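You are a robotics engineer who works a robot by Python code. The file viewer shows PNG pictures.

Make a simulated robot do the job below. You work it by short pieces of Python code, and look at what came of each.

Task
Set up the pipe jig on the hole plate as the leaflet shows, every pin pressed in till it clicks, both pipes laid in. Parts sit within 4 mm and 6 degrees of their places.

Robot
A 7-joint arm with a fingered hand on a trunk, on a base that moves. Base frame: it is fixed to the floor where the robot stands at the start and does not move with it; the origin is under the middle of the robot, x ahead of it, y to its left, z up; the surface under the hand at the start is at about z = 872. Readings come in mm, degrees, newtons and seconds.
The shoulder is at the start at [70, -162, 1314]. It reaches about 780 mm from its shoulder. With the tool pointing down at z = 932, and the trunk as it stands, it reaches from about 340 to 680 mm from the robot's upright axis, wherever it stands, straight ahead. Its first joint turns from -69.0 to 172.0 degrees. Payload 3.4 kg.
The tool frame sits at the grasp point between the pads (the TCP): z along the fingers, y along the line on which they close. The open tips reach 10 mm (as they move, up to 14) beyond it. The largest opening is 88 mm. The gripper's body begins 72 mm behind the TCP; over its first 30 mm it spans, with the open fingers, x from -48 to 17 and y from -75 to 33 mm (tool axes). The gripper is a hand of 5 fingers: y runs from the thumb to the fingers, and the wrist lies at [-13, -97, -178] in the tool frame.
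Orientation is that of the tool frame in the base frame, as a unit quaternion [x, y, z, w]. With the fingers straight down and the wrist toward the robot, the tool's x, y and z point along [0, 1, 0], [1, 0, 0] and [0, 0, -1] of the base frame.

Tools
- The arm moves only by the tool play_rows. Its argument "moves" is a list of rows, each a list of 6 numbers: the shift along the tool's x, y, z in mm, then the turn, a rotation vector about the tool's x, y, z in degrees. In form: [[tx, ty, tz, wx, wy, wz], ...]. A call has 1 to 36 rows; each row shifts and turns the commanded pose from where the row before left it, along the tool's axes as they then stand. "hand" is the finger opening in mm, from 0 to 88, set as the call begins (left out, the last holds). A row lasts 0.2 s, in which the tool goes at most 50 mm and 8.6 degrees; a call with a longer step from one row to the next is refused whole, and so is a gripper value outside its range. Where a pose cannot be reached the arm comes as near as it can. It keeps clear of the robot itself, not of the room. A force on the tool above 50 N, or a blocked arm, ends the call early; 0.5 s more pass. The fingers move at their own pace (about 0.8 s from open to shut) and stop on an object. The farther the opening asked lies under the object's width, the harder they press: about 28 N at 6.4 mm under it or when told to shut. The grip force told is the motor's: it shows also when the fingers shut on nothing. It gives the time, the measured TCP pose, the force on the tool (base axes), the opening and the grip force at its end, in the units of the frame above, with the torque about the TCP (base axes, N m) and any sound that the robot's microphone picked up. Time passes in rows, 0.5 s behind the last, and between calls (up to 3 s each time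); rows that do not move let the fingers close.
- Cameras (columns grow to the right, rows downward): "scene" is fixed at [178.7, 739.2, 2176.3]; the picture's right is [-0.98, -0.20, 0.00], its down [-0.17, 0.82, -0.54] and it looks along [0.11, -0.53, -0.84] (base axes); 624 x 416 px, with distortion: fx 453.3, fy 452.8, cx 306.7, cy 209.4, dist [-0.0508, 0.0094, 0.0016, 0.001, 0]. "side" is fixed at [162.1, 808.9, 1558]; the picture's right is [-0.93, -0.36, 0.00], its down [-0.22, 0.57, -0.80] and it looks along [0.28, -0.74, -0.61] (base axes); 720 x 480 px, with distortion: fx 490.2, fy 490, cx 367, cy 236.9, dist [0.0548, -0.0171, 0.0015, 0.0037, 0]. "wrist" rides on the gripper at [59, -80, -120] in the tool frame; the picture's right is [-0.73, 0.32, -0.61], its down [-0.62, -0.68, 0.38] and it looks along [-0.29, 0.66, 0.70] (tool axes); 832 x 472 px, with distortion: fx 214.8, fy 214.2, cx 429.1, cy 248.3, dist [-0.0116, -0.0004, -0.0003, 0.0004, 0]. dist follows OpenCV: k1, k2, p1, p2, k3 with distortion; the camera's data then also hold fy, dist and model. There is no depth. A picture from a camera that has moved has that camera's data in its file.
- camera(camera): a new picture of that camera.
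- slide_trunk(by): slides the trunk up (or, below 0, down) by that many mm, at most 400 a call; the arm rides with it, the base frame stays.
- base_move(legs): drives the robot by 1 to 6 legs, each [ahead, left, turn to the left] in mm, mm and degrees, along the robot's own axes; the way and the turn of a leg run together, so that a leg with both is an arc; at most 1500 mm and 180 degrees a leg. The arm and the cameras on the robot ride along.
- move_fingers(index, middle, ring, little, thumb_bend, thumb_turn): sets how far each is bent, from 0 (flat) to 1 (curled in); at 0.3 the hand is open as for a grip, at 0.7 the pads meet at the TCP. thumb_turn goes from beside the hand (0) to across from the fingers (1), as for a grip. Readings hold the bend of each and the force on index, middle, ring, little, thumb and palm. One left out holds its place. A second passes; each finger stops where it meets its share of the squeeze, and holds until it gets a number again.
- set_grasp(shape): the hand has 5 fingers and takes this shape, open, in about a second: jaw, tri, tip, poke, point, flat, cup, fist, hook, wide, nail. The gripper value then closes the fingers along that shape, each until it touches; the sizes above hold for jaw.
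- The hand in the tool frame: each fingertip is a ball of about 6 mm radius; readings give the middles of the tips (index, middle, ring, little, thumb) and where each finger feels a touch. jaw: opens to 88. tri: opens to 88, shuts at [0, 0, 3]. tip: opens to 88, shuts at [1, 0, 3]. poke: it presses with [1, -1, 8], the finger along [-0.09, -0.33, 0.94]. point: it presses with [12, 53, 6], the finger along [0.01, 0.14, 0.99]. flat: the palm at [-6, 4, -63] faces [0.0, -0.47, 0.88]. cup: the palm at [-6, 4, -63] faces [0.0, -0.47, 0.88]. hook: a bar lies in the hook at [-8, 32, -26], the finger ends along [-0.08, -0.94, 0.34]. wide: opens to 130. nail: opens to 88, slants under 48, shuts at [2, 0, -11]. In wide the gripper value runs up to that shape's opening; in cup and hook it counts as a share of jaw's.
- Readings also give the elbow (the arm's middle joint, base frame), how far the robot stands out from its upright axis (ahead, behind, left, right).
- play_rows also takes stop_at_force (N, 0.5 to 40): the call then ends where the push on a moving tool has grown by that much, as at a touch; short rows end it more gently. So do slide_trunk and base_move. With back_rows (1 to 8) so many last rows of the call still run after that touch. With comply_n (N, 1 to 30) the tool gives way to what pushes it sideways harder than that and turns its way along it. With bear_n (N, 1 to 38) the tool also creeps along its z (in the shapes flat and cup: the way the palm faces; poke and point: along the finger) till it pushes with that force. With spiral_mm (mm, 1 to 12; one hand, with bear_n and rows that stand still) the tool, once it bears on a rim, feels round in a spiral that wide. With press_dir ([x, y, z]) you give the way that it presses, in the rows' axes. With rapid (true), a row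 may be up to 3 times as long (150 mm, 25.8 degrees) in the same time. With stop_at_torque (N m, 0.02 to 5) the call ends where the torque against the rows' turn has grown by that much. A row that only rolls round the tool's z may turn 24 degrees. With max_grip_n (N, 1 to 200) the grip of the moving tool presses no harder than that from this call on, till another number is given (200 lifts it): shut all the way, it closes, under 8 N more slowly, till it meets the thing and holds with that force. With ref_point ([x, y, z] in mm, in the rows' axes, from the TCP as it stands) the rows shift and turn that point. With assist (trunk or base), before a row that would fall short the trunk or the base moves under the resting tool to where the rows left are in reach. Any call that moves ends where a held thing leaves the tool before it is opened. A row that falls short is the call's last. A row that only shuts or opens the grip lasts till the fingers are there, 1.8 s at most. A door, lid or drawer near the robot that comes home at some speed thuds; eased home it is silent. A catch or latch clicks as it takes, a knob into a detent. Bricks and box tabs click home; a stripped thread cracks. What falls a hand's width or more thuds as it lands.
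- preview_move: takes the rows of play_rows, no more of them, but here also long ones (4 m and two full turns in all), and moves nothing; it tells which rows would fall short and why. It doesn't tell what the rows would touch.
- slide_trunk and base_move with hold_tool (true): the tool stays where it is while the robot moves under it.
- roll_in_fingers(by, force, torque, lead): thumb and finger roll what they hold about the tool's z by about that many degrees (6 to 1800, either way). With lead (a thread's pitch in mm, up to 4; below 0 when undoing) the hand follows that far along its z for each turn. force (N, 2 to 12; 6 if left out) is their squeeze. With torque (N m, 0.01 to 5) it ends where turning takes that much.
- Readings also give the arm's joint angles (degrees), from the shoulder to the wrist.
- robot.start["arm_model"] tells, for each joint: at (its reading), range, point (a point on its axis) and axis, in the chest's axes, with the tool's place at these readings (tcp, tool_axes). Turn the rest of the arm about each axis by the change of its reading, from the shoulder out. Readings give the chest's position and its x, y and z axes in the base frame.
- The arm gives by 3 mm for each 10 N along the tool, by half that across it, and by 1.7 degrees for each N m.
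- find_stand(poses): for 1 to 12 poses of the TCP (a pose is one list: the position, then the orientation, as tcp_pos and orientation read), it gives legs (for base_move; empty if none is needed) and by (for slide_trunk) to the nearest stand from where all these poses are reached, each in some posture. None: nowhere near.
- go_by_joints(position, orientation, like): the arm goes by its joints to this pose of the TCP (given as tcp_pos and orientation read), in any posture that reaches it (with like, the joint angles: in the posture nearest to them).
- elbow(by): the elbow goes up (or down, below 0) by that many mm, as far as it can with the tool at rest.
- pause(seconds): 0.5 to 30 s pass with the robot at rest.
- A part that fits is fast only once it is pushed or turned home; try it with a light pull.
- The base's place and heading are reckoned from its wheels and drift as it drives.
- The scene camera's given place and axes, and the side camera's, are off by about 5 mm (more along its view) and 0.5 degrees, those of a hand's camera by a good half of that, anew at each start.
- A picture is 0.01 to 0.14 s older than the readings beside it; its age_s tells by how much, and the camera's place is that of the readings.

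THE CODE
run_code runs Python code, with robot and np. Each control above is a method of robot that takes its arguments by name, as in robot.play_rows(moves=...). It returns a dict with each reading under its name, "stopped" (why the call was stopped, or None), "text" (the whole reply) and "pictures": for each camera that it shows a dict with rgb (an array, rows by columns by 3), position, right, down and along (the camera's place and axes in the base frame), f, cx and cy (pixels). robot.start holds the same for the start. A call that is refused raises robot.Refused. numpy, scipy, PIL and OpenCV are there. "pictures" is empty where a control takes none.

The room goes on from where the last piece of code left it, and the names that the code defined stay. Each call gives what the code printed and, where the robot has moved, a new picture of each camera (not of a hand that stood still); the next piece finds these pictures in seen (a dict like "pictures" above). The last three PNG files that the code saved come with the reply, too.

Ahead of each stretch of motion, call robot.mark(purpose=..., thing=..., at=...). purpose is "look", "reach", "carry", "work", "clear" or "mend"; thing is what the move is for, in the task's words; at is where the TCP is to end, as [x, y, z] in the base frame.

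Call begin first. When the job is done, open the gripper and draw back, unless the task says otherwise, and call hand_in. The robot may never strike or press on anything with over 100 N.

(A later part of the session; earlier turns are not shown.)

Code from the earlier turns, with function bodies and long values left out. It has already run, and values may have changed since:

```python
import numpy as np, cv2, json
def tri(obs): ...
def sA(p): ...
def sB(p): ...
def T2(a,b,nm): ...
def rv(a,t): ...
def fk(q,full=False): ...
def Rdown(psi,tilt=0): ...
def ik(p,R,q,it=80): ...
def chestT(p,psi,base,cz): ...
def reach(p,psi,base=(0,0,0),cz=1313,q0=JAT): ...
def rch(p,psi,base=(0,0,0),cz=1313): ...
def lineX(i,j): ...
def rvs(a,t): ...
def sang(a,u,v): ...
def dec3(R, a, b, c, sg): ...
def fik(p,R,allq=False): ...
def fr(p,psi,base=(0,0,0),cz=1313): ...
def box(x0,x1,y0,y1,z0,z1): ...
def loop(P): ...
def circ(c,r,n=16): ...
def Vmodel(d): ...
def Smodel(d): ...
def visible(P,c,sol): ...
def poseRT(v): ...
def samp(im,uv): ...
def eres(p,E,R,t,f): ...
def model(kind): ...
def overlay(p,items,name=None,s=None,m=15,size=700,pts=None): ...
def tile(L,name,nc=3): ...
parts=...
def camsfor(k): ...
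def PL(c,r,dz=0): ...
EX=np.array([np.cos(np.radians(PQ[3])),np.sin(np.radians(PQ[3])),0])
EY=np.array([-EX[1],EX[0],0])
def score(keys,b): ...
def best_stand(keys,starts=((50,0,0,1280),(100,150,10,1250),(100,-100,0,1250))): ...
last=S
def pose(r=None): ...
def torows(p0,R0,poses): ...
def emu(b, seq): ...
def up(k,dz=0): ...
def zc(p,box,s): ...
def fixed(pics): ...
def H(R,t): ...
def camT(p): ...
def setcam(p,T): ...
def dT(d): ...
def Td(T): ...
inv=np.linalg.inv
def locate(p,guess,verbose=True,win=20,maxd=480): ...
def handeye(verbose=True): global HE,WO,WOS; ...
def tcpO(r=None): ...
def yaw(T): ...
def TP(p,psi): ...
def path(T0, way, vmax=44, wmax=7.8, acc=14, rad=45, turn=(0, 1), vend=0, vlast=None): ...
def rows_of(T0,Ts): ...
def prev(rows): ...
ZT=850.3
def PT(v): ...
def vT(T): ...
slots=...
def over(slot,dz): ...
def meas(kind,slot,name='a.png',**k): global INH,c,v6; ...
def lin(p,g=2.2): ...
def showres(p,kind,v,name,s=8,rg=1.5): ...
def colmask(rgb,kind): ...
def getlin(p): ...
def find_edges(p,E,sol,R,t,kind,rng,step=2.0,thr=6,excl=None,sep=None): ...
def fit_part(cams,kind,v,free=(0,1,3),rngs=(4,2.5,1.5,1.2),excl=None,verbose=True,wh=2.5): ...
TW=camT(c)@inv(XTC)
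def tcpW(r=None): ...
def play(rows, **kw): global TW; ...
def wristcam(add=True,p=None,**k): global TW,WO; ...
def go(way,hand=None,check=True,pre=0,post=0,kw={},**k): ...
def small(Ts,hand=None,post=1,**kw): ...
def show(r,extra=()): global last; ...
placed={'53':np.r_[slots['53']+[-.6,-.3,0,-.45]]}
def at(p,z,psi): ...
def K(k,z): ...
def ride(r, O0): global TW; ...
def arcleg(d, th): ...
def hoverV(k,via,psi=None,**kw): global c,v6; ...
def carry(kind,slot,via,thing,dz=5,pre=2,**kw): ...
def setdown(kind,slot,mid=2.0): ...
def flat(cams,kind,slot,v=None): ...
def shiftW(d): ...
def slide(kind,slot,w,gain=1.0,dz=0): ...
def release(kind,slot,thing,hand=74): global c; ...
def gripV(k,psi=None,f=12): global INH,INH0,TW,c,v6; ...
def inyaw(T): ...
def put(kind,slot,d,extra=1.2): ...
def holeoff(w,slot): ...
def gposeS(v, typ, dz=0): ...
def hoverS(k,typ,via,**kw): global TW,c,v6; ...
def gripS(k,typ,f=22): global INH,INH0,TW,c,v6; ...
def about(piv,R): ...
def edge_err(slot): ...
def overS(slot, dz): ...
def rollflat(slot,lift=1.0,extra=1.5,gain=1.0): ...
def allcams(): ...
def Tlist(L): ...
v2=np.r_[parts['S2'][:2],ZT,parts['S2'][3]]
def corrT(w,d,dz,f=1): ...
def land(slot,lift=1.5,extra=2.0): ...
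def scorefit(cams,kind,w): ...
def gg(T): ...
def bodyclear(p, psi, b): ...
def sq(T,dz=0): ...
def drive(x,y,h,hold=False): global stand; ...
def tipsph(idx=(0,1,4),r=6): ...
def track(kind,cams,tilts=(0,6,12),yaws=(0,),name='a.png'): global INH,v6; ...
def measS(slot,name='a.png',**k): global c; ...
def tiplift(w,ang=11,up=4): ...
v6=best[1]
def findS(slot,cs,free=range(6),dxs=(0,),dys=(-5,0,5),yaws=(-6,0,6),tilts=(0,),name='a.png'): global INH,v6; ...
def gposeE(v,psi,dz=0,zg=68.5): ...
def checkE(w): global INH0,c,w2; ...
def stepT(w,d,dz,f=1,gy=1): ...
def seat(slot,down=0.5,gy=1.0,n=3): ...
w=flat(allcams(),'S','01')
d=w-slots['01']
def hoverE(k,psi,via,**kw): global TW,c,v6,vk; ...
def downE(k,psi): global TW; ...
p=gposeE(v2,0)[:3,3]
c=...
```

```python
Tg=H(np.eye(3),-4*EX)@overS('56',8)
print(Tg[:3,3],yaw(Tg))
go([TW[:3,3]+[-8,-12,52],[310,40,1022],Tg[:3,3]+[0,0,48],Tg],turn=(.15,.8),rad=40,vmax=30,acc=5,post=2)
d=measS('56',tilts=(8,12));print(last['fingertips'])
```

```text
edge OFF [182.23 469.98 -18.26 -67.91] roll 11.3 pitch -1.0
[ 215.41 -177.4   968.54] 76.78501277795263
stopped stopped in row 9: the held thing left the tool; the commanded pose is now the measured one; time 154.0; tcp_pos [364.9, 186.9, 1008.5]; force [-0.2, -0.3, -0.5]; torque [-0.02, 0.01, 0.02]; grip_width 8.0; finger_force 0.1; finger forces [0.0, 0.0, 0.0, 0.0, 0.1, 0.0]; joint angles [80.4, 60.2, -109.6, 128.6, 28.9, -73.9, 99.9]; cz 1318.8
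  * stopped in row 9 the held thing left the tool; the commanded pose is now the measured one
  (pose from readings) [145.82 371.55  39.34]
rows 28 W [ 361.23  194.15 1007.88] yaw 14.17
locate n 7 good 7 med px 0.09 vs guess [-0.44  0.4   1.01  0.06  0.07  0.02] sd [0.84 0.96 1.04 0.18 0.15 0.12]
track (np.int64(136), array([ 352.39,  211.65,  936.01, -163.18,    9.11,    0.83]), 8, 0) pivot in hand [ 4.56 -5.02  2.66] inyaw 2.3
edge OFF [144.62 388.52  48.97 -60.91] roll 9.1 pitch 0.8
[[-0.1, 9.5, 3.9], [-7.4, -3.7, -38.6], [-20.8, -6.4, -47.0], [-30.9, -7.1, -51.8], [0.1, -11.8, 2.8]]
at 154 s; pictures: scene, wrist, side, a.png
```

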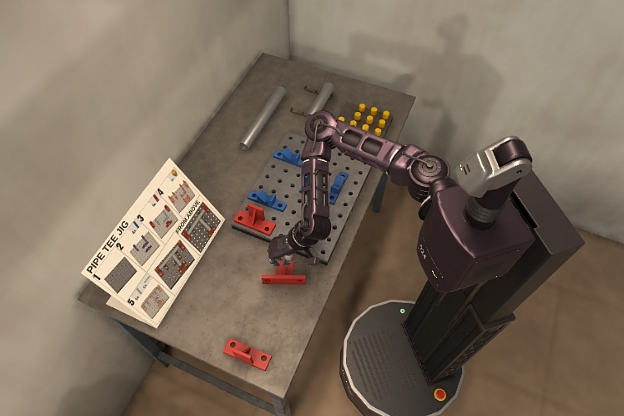

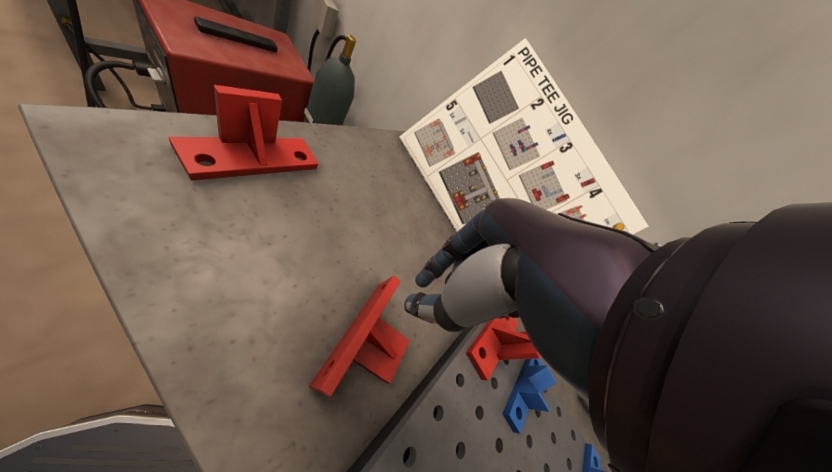

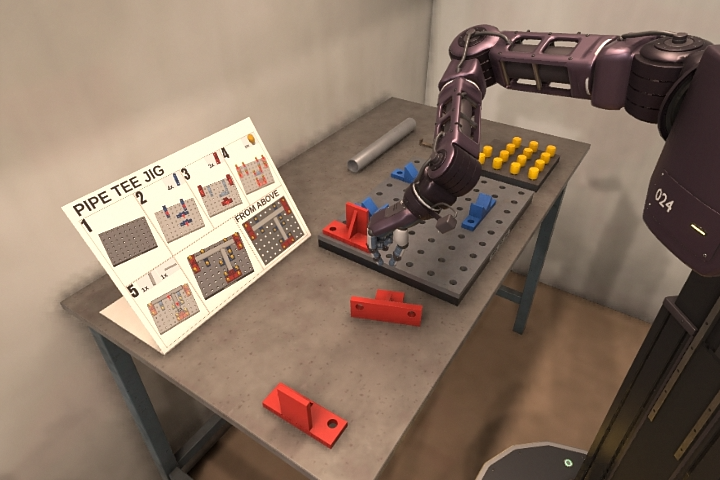

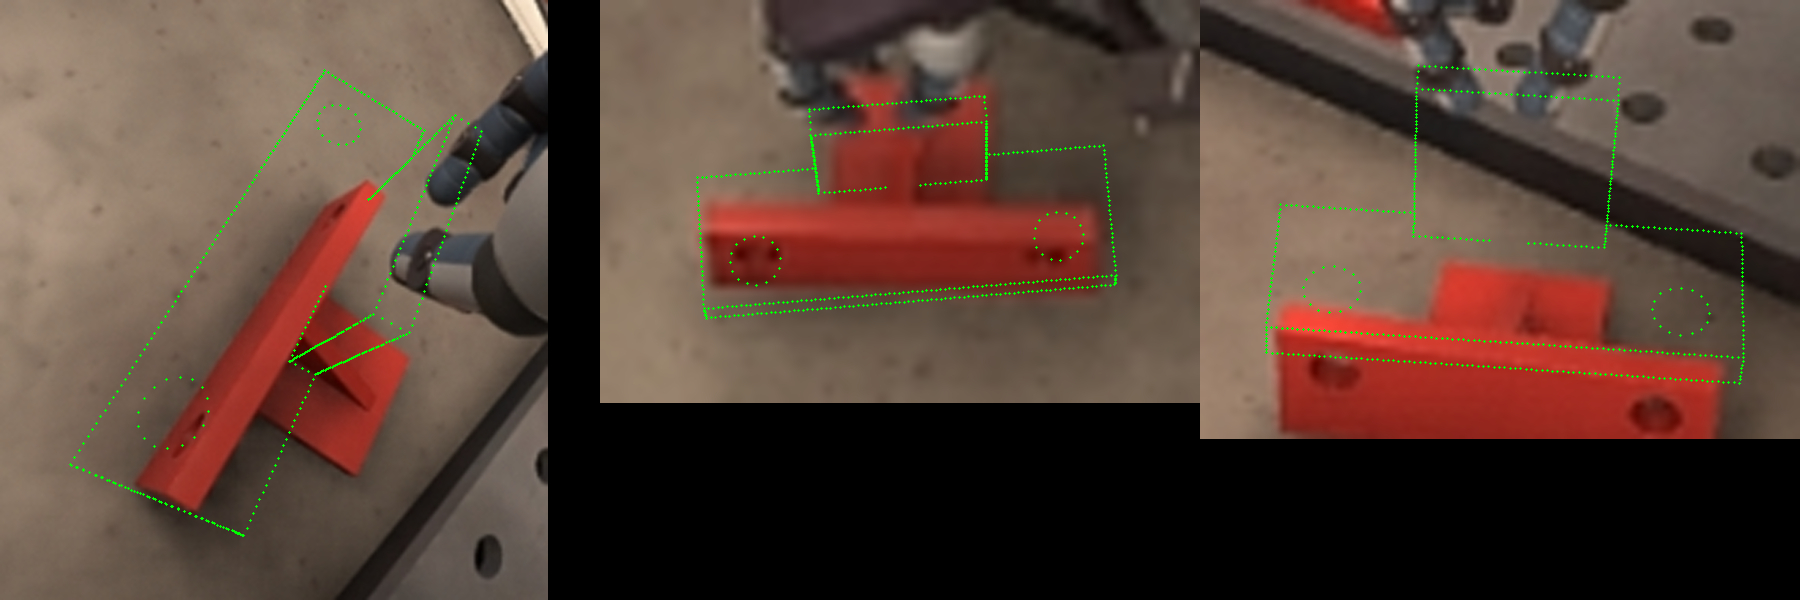

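```python
cs=allcams()
h1,e1=tri([(c,(328,366)),(cs[2],(413,318))]);h2,e2=tri([(c,(386,282)),(cs[2],(359,307))]);print(h1,e1,h2,e2)
def fit_lying(cs,v0):
    # roll fixed at -90: vary x, y, yaw only
    return fit_part(cs,'S',v0,free=(0,1,3),rngs=(6,4,2.5,1.5,1.2),verbose=False)
m=(h1+h2)/2;a=np.degrees(np.arctan2(*(h1-h2)[1::-1]));best=None
for dy in(-6,0,6):
    w=fit_lying(cs,[m[0],m[1]+dy,ZT+29.8,a,-90,0]);sc=scorefit(cs,'S',w)
    if best is None or sc>best[0]: best=(sc,w)
print(best);vl=best[1]
print('top end',(PT(vl)@[0,25.4,78,1])[:3],'v coords',[(PT(vl)@[x,25.4,78,1])[:3]@EY for x in(-40,40)],'plate edge v',PL(-.5,3)@EY)
tile([overlay(p,[(model('S'),vl)],size=600,m=(25 if p['f']<300 else 10)) for p in cs],'a.png')
for k in placed: flat(cs[1:],'S' if k=='01' else 'V',k,placed[k])
```

```text
[313.04 178.39 871.45] [array([-2.9,  3.3]), array([-1.8, -0.6])] [413.4  201.42 888.73] [array([-3.3,  1.6]), array([-1.6, -1.8])]
(np.int64(572), array([ 362.87,  187.34,  880.1 , -169.48,  -90.  ,    0.  ]))
top end [377.1  110.65 854.7 ] v coords [np.float64(202.8912737122832), np.float64(172.07206391666537)] plate edge v 145.6269771256393
53 flat OFF [-1.22  2.94  0.   -2.16] holes [array([-3.06,  3.37]), array([0.61, 2.51])]
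61 flat OFF [-0.34 -0.38  0.   -1.51] holes [array([-0.05,  0.9 ]), array([-0.63, -1.66])]
21 flat OFF [-0.16 -0.12  0.   -0.47] holes [array([-0.07,  0.28]), array([-0.25, -0.52])]
55 flat OFF [ 0.32  1.02  0.   -0.26] holes [array([0.1 , 1.07]), array([0.54, 0.97])]
01 flat OFF [-0.2   1.57  0.   -1.01] holes [array([-0.4 ,  0.71]), array([-0.01,  2.44])]
at 154 s; pictures: a.png
```

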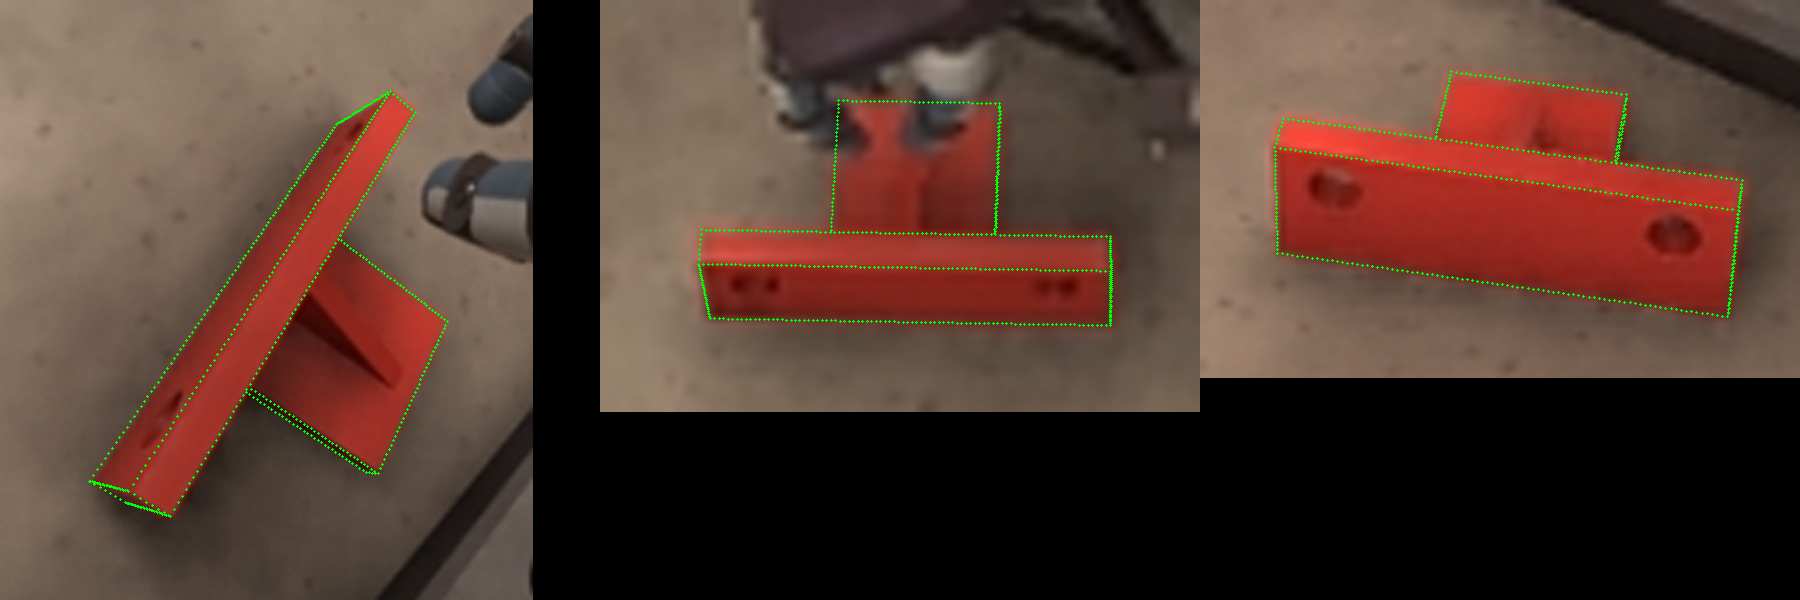

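```python
pl=(PT(vl)@[0,25.4,63,1])[:3];psi=vl[3]+180
robot.mark(purpose='mend',thing='end stop',at=[round(pl[0]),round(pl[1]),860])
Tg=TP([pl[0],pl[1],ZT+24],psi)@H(np.eye(3),[0,.7,0])
go([Tg[:3,3]+[0,4,60],Tg],hand=72,turn=(0,.6),rad=35,acc=9)
c=wristcam()
w=fit_part([c],'S',vl,free=(0,1,2,3),rngs=(4,2.5,1.5,1.2));I=inv(TW)@PT(w)
print([(I@[s,25.4,63,1])[:3] for s in(-28,28)],last['fingertips'])
overlay(c,[(model('S'),w)],'a.png',size=800,m=25,pts=tipsph((0,4)))
```

```text
stopped None; time 156.9; tcp_pos [375.7, 116.0, 878.3]; force [-0.3, 0.5, 0.3]; torque [-0.01, 0.0, 0.01]; grip_width 72.5; finger_force 0.0; finger forces [0.0, 0.0, 0.0, 0.0, 0.1, 0.1]; joint angles [61.8, 60.8, -113.7, 110.3, 8.6, -57.5, 110.9]; cz 1319.1
rows 9 W [375.05 125.53 874.3 ] yaw 10.52
locate n 5 good 5 med px 0.07 vs guess [ 1.13 -0.02 -0.87 -0.1  -0.02  0.44] sd [0.34 0.41 0.51 0.14 0.11 0.09]
S [ 363.58  188.22  878.26 -169.26  -90.      0.  ] n [194] mad 0.18
[array([ 0.85, 28.41, 21.44]), array([  0.63, -27.59,  21.44])] [[-0.7, 42.3, 3.1], [-7.1, -2.5, -39.4], [-20.8, -6.4, -47.0], [-30.9, -7.1, -51.8], [-0.2, -42.1, 3.4]]
at 157 s; pictures: scene, wrist, side, a.png
```

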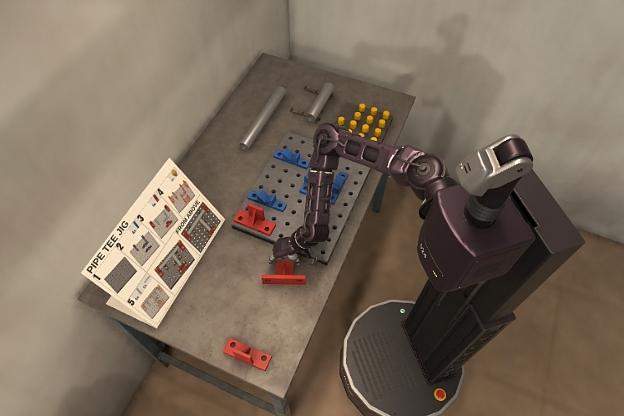

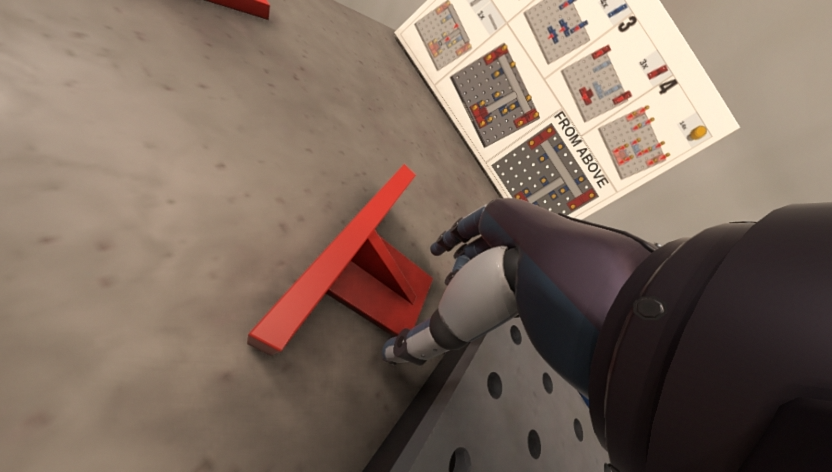

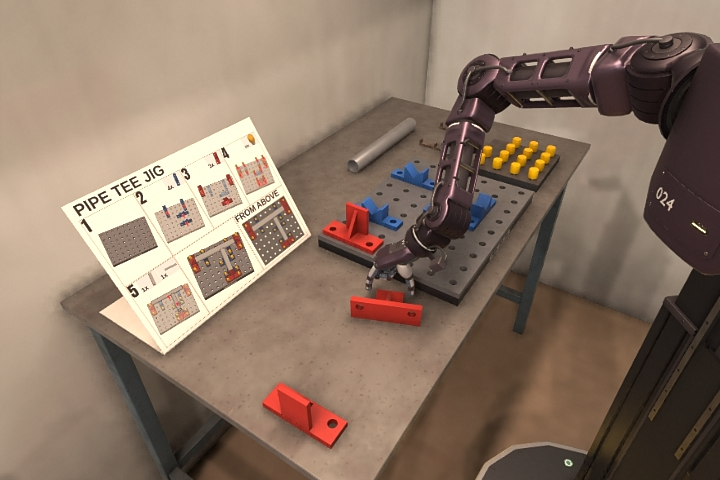

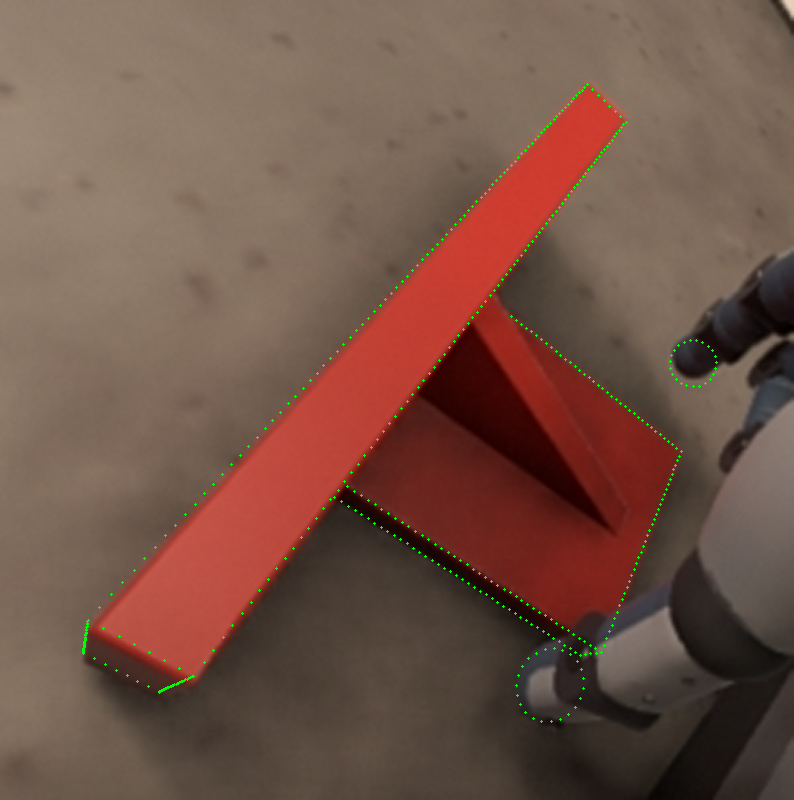

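```python
import inspect
from PIL import Image
for n in ['scene','side','wrist']:
    p=robot.camera(camera=n)['pictures'][n]
    im=Image.fromarray(p['rgb']);im=im.resize((im.width*2,im.height*2),Image.LANCZOS);im.save(n+'.png')
print(last['text'])
```

```text
time: 156.9
tcp_pos: [375.7, 116.0, 878.3]
orientation: [0.648, 0.762, 0.002, -0.002]
force: [-0.3, 0.5, 0.3]
torque: [-0.01, 0.0, 0.01]
grip_width: 72.5
finger_force: 0.0
shape: tip
bend: [0.37, 0.93, 0.95, 0.96, 0.37, 0.99]
finger forces: [0.0, 0.0, 0.0, 0.0, 0.1, 0.1]
fingertips: [[-0.7, 42.3, 3.1], [-7.1, -2.5, -39.4], [-20.8, -6.4, -47.0], [-30.9, -7.1, -51.8], [-0.2, -42.1, 3.4]]
joint angles: [61.8, 60.8, -113.7, 110.3, 8.6, -57.5, 110.9]
elbow: [269.2, -106.9, 1227.8]
joints allow a turn about the tool's z of: [90.0, -340.0]
trunk travel left (down, up): [-805.0, 135.0]
robot x, y, heading: [-119.3, 161.4, 28.0]
stands out: [467.0, 261.0, 261.0, 493.0]
chest position: [-118.1, 156.5, 1319.1]
chest axes: [[0.8822, 0.4709, -0.0004], [-0.4709, 0.8822, 0.002], [0.0013, -0.0016, 1.0]]
at 157 s; pictures: scene.png, side.png, wrist.png
```

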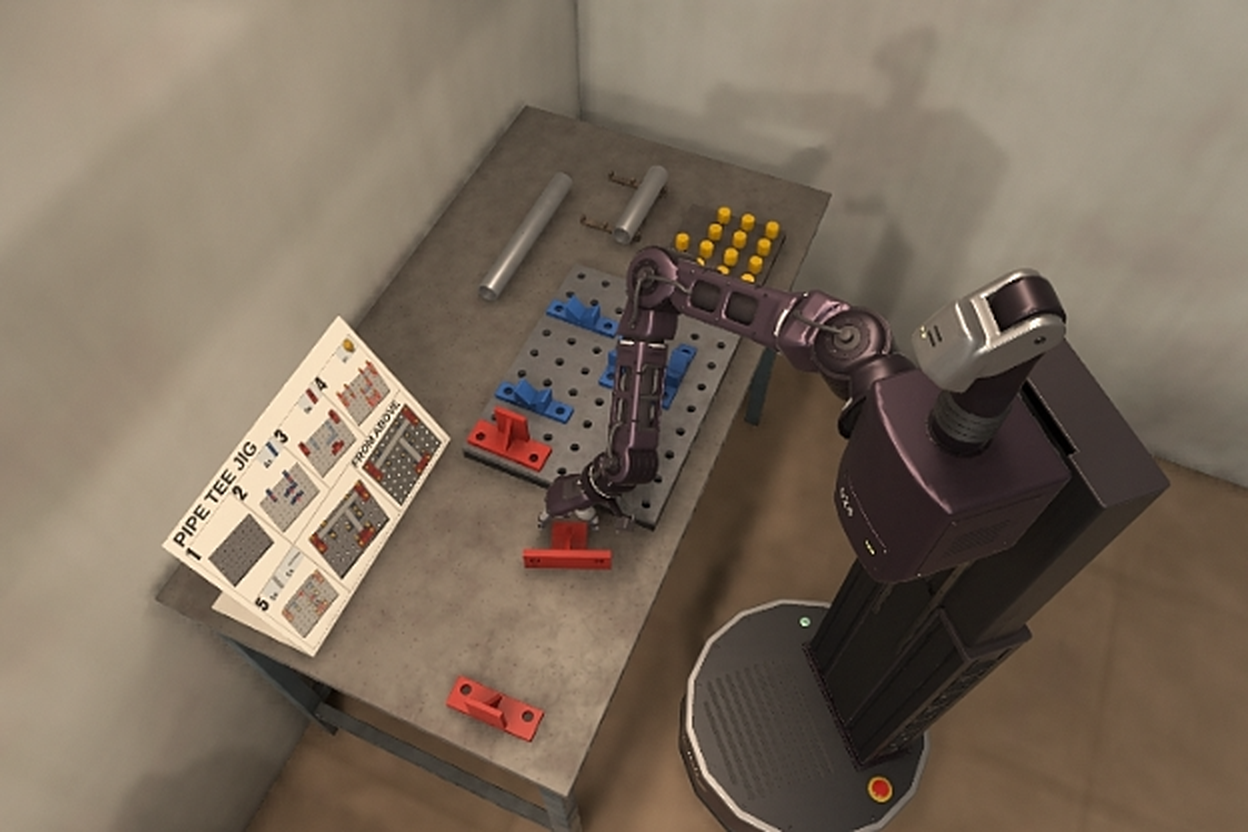

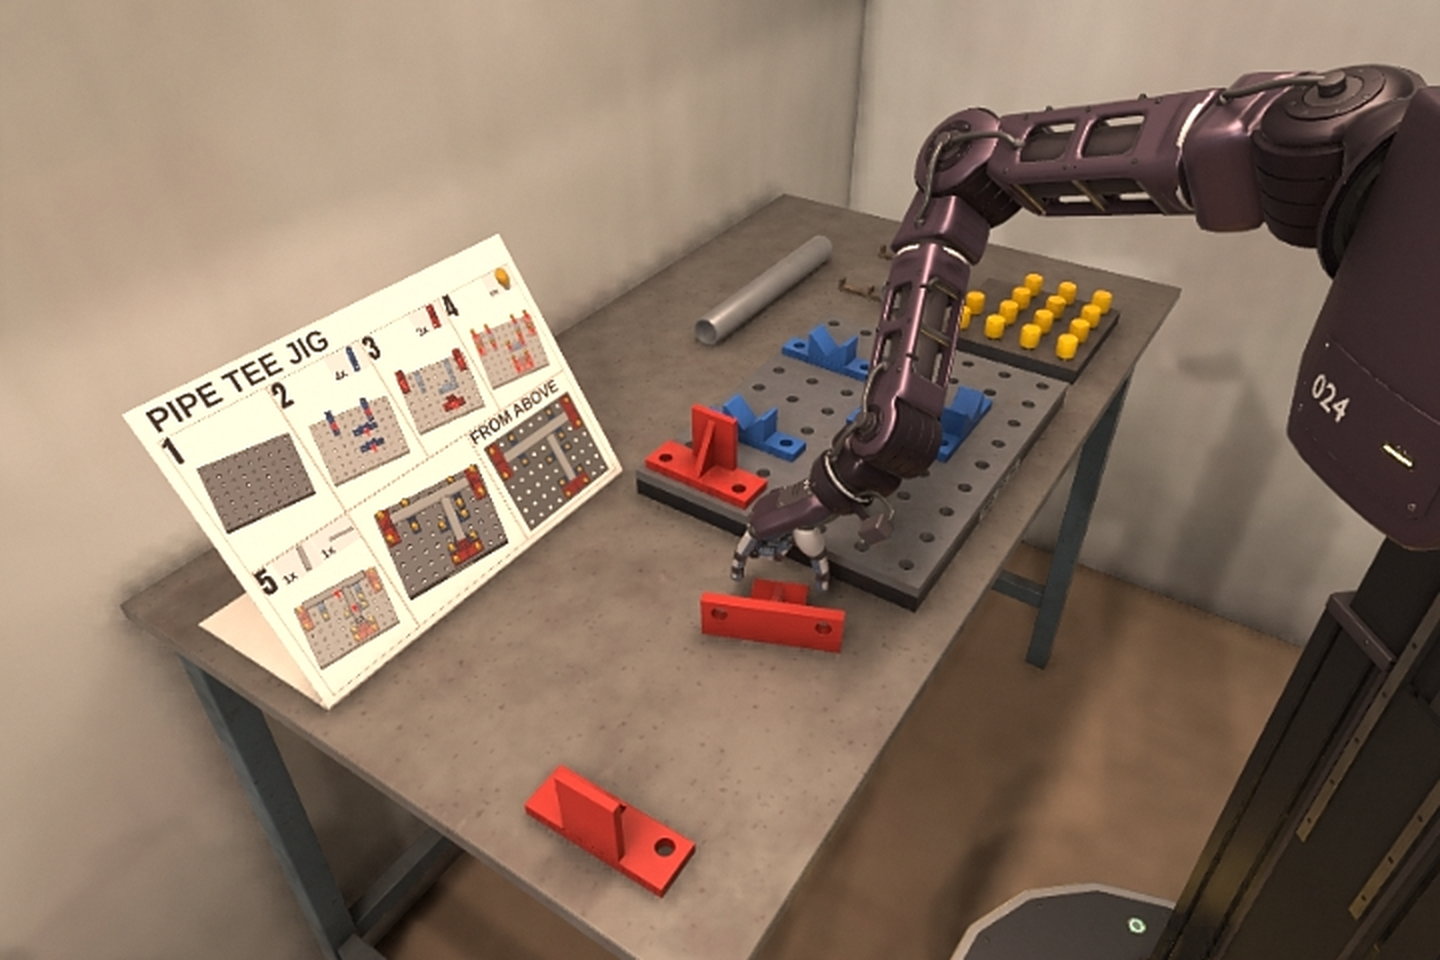

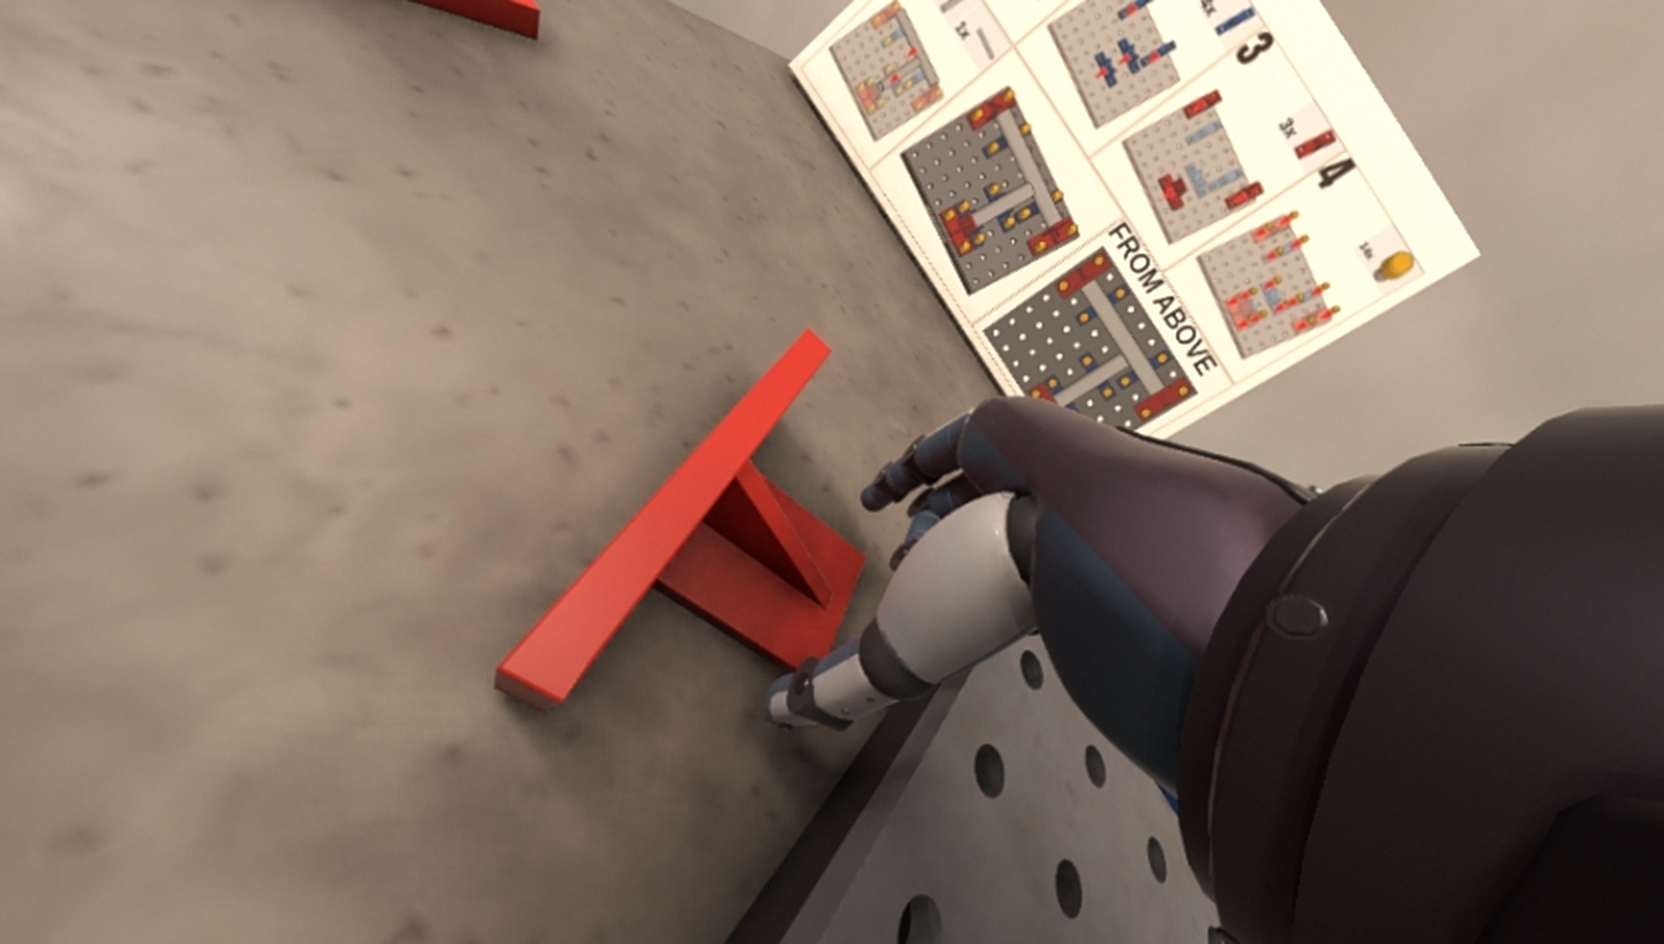

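```python
robot.mark(purpose='mend',thing='end stop',at=[375,125,860])
wl=np.array(w,float).copy();print(wl)
r=play([[0.6,0.3,d,0,0,0] if i==0 else [0,0,d,0,0,0] for i,d in enumerate([4.5,4.5,3,1.8,1.2,.9,.7,.6,.5])]+[[0]*6],stop_at_force=2)
print(TW[:3,3],r['tcp_pos'],r['force'])
c=wristcam();print(TW[:3,3],c.get('n'))
w2=fit_part([c],'S',wl,free=(0,1,2,3),rngs=(4,2.5,1.5,1.2));INH0=inv(TW)@PT(w2)
print([(INH0@[s,25.5,63,1])[:3] for s in(-28,28)],last['fingertips'])
overlay(c,[(model('S'),w2)],'a.png',size=900,m=25,pts=tipsph((0,4)))
```

```text
[ 363.58  188.22  878.26 -169.26  -90.      0.  ]
stopped None; time 159.1; tcp_pos [376.3, 116.5, 860.0]; force [-0.6, -0.5, 0.2]; torque [-0.01, -0.03, -0.04]; grip_width 72.5; finger_force 0.1; finger forces [0.0, 0.0, 0.1, 0.1, 0.1, 0.0]; joint angles [60.7, 58.6, -115.4, 106.7, 6.6, -55.9, 113.8]; cz 1319.4
[375.24 126.17 856.6 ] [376.3, 116.5, 860.0] [-0.6, -0.5, 0.2]
locate: only 1 holes
[375.24 126.17 856.6 ] None
S [ 363.15  188.58  878.24 -168.77  -90.      0.  ] n [166] mad 0.14
[array([ 0.92, 28.29,  3.87]), array([  0.23, -27.71,   3.87])] [[-0.7, 42.3, 3.1], [-7.1, -2.5, -39.4], [-20.8, -6.4, -47.0], [-30.9, -7.1, -51.8], [-0.2, -42.1, 3.4]]
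at 159 s; pictures: scene, wrist, side, a.png
```

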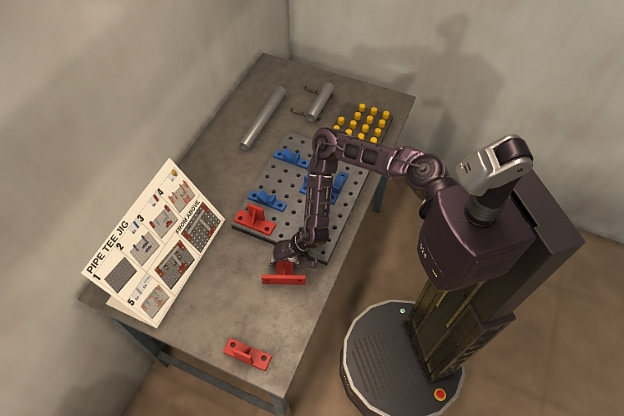

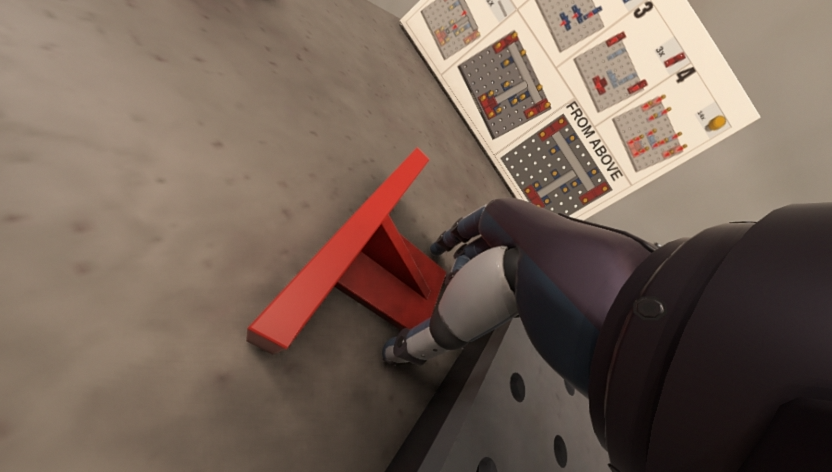

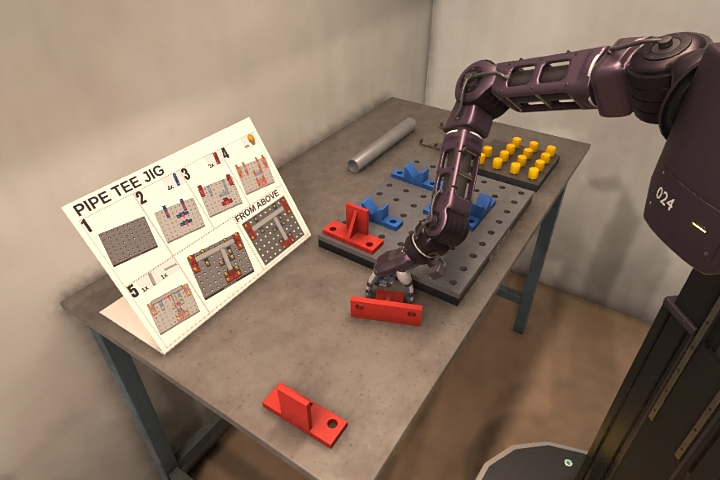

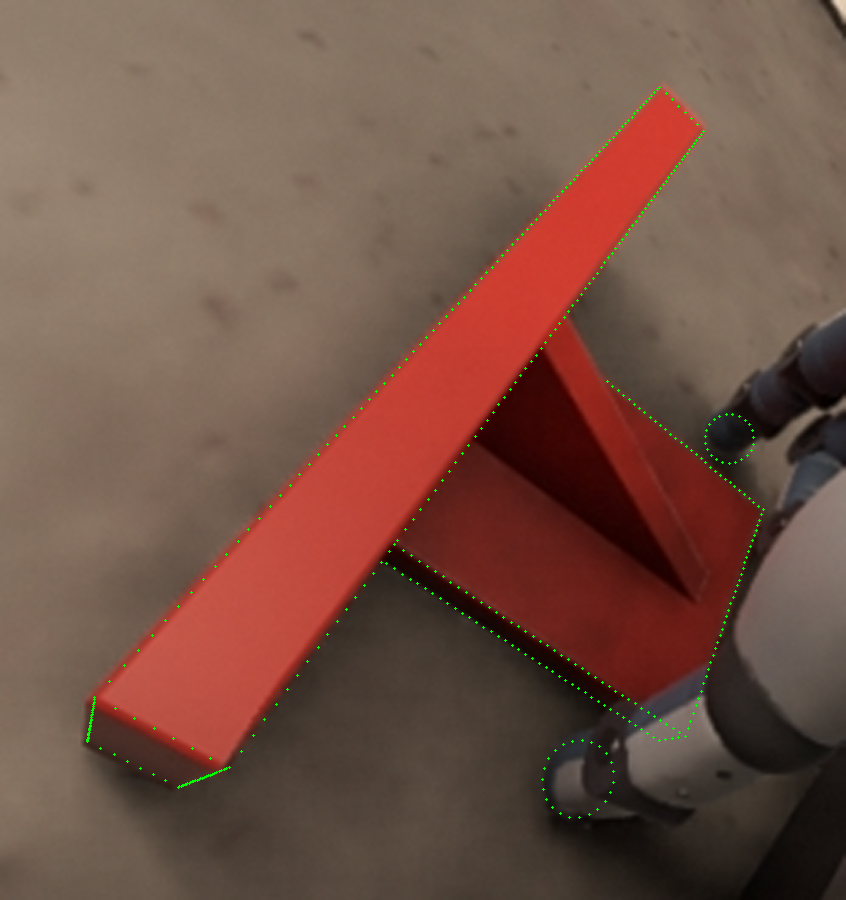

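```python
r=play([[0,0,.6,0,0,0]]*4+[[0]*6]*2,stop_at_force=1.5)
print(TW[:3,3],r['tcp_pos'],r['force'],r['fingertips'])
c=wristcam()
w2=fit_part([c],'S',w2,free=(0,1,2,3),rngs=(4,2.5,1.5,1.2));INH0=inv(TW)@PT(w2)
print([(INH0@[s,25.5,63,1])[:3] for s in(-28,28)],last['fingertips'])
```

```text
stopped stopped in row 4: the force on the tool changed by as much as was asked; the commanded pose now lies on the row's line, as far along as the tool got; time 160.4; tcp_pos [375.5, 117.3, 858.9]; force [-1.2, 0.2, 1.8]; torque [-0.02, 0.01, 0.04]; grip_width 71.8; finger_force 0.0; finger forces [0.9, 0.0, 0.0, 0.1, 0.4, 0.0]; joint angles [60.5, 58.5, -115.3, 106.6, 6.6, -55.9, 113.8]; cz 1319.4
  * touch [[1.5, 44.7, 8.4], None, None, None, [0.1, -42.9, 9.3]]
  * stopped in row 4 the force on the tool changed by as much as was asked; the commanded pose now lies on the row's line, as far along as the tool got
  (pose from readings) [-1.85 -1.84  3.87]
[373.39 124.33 858.07] [375.5, 117.3, 858.9] [-1.2, 0.2, 1.8] [[-0.7, 42.3, 3.1], [-7.1, -2.5, -39.4], [-20.8, -6.4, -47.0], [-30.9, -7.1, -51.8], [-0.2, -42.1, 3.4]]
locate: only 1 holes
S [ 362.33  186.92  880.62 -169.61  -90.      0.  ] n [169] mad 0.18
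[array([ 0.65, 28.4 ,  3.08]), array([  0.45, -27.6 ,   2.83])] [[-0.7, 42.3, 3.1], [-7.1, -2.5, -39.4], [-20.8, -6.4, -47.0], [-30.9, -7.1, -51.8], [-0.2, -42.1, 3.4]]
at 160 s; pictures: scene, wrist, side
```

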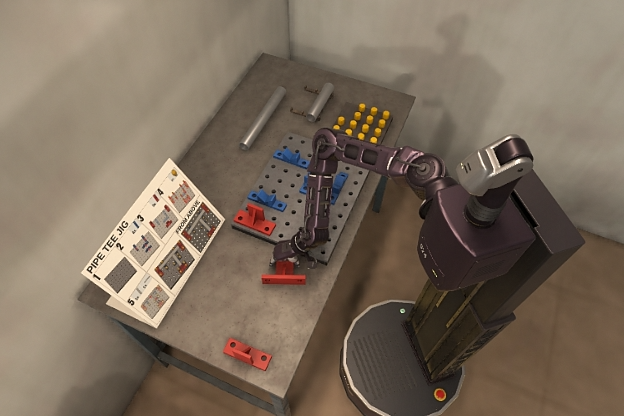

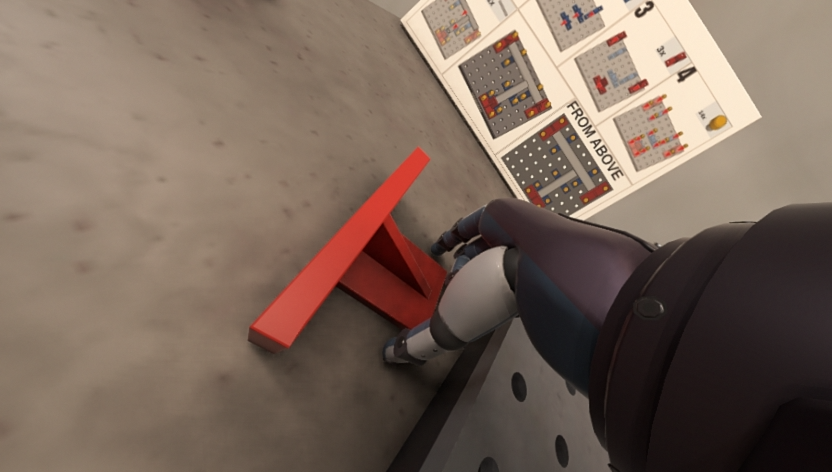

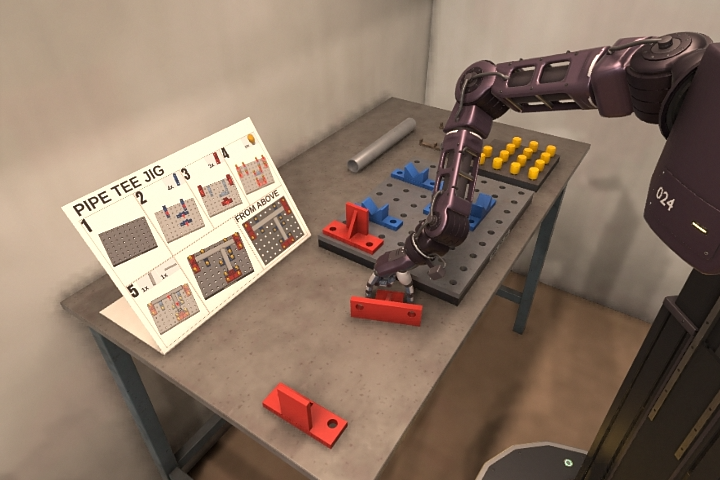

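```python
r=play([[0]*6]*4,hand=0,max_grip_n=10)
print(r['fingertips'],r.get('touch'))
c=wristcam()
w2=fit_part([c],'S',w2,free=(0,1,2,3),rngs=(4,2.5,1.5,1.2));INH0=inv(TW)@PT(w2)
print([(INH0@[s,25.5,63,1])[:3] for s in(-28,28)])
overlay(c,[(model('S'),w2)],'a.png',size=900,m=25,pts=tipsph((0,4)))
```

```text
stopped None; time 161.7; tcp_pos [375.6, 116.1, 859.6]; force [0.6, 0.3, 2.8]; torque [0.02, -0.09, -0.05]; grip_width 55.5; finger_force 9.3; finger forces [3.7, 0.1, 0.0, 0.1, 1.1, 0.1]; joint angles [60.6, 58.7, -115.3, 106.8, 6.4, -55.9, 113.8]; cz 1319.5
  * mean force [0.56, 0.25, 2.67]
  * touch [[1.5, 31.5, 8.4], None, None, None, [2.7, -39.3, 9.4]]
[[0.7, 31.5, 3.2], [-7.1, -2.5, -39.4], [-20.8, -6.4, -47.0], [-30.9, -7.1, -51.8], [-0.1, -35.7, 3.6]] [[1.5, 31.5, 8.4], None, None, None, [2.7, -39.3, 9.4]]
locate: only 1 holes
S [ 361.55  187.25  879.38 -169.02  -90.      0.  ] n [178] mad 0.18
[array([ 1.39, 28.33,  4.32]), array([  0.61, -27.66,   4.07])]
at 162 s; pictures: scene, wrist, side, a.png
```

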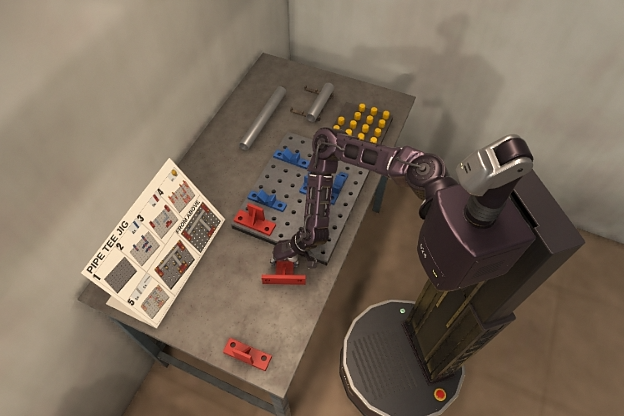

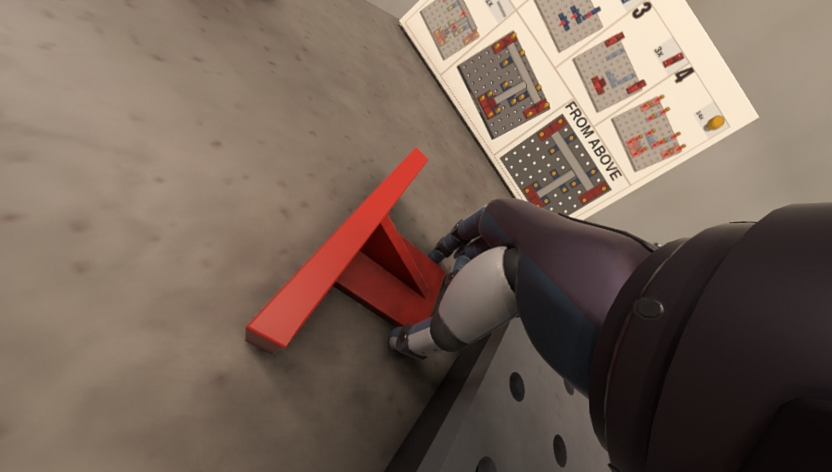

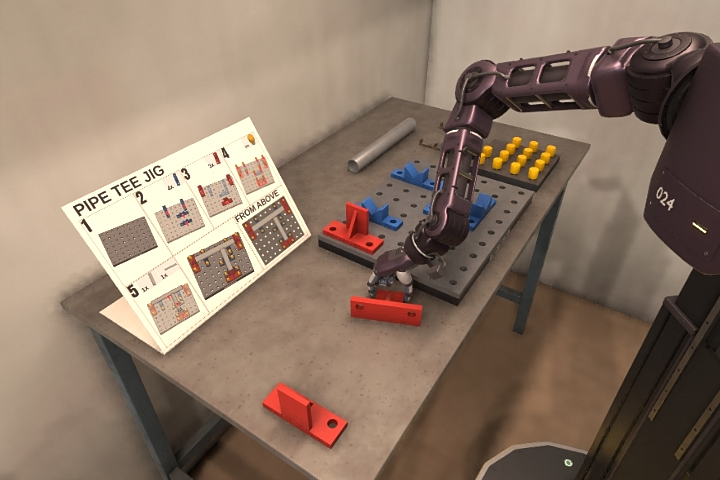

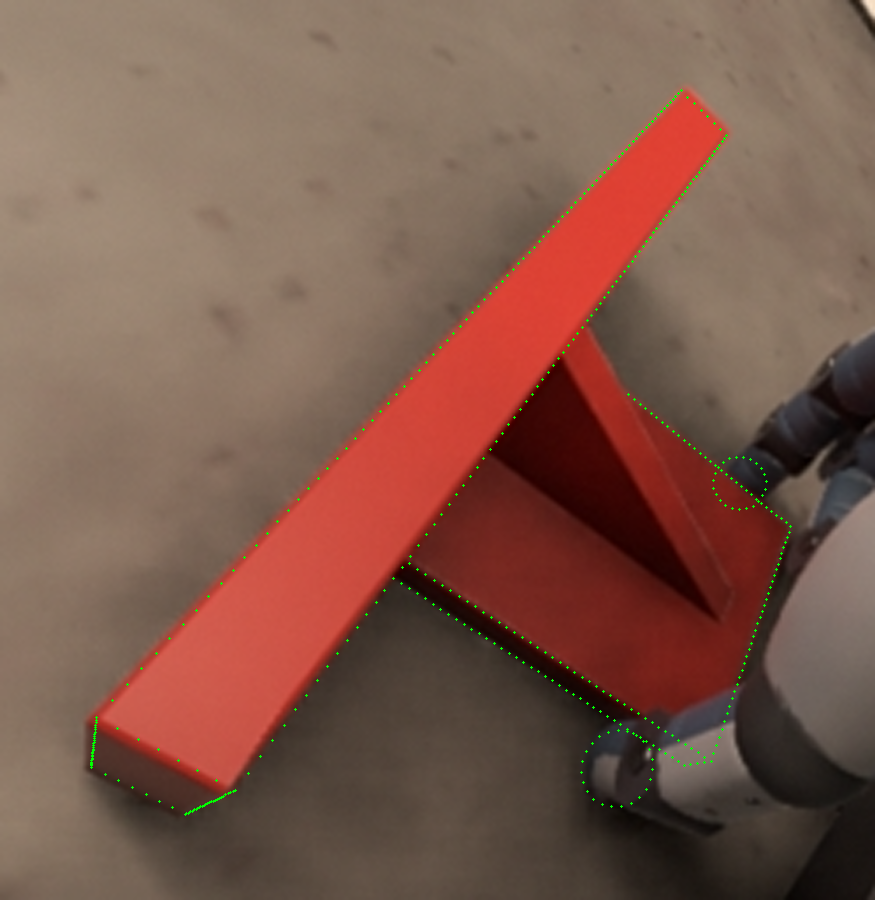

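```python
r=robot.camera(camera='wrist');print([k for k in r]);print(r['text'])
```

```text
['stopped', 'text', 'taken', 'pictures']
taken
at 162 s; pictures: none, as the robot has not moved
```

```python
robot.mark(purpose='mend',thing='end stop',at=[361,193,917])
u=np.linspace(0,1,15)[1:];th=np.radians(90)*(u*u*(3-2*u)*.7+.3*u)
P=[np.zeros(3)]
for a in th:
    # pinch starts 64 from the edge and 6 above the table
    hx=64-64*np.cos(a)+6*np.sin(a);hz=64*np.sin(a)+6*np.cos(a)-6+1.5*np.cos(a)+.5
    P.append(np.array([hx,0,-hz]))
rows=[[0,0,-.8,0,0,0],[0]*6];P[0]=np.array([0,0,-.8])
rows+=[list(b-a)+[0,0,0] for a,b in zip(P[:-1],P[1:])]+[[0]*6]
print(prev(rows))
r=play(rows,max_grip_n=11)
print(r['fingertips'],r.get('touch'))
c=wristcam();print(c.get('n'),TW[:3,3])
g=np.r_[(TW@[0,0,3,1])[:2]+[-.18*24,.98*24],ZT,190.5,0,0]
v6=fit_part([c],'S',g,free=(0,1,2,3),rngs=(6,4,2.5,1.5,1.2));v6=fit_part([c],'S',v6,free=range(6),rngs=(2.5,1.5,1.2))
INH0=inv(TW)@PT(v6)
print([(inv(INH0)@np.r_[last['fingertips'][i],1])[:3] for i in(0,4)])
overlay(c,[(model('S'),v6)],'a.png',size=900,m=25,pts=tipsph((0,4)))
```

```text
None
stopped None; time 165.2; tcp_pos [366.5, 185.5, 917.8]; force [-1.6, -0.7, 0.4]; torque [-0.05, -0.06, 0.02]; grip_width 50.8; finger_force 10.9; finger forces [9.2, 0.0, 0.1, 0.0, 11.2, 0.0]; joint angles [68.6, 52.8, -112.4, 115.8, 18.0, -69.6, 109.6]; cz 1317.0
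  * touch [[0.0, 26.3, 3.3], None, None, None, [1.2, -30.2, 2.8]]
[[-0.4, 28.6, 4.3], [-7.2, -3.0, -48.9], [-20.4, -4.2, -55.3], [-31.1, -4.8, -58.6], [1.9, -33.7, 3.1]] [[0.0, 26.3, 3.3], None, None, None, [1.2, -30.2, 2.8]]
locate n 4 good 4 med px 0.02 vs guess [ 0.05 -1.76  1.87 -0.04  0.01 -0.09] sd [0.68 0.84 1.13 0.21 0.2  0.13]
None [360.81 192.87 916.95]
S [354.95 216.12 851.39 190.94   0.     0.  ] n [217] mad 0.16
S [354.92 216.24 851.43 190.93  -0.59  -0.14] n [235] mad 0.17
[array([-29.81,  24.18,  61.66]), array([32.46, 21.07, 62.42])]
at 165 s; pictures: scene, wrist, side, a.png
```

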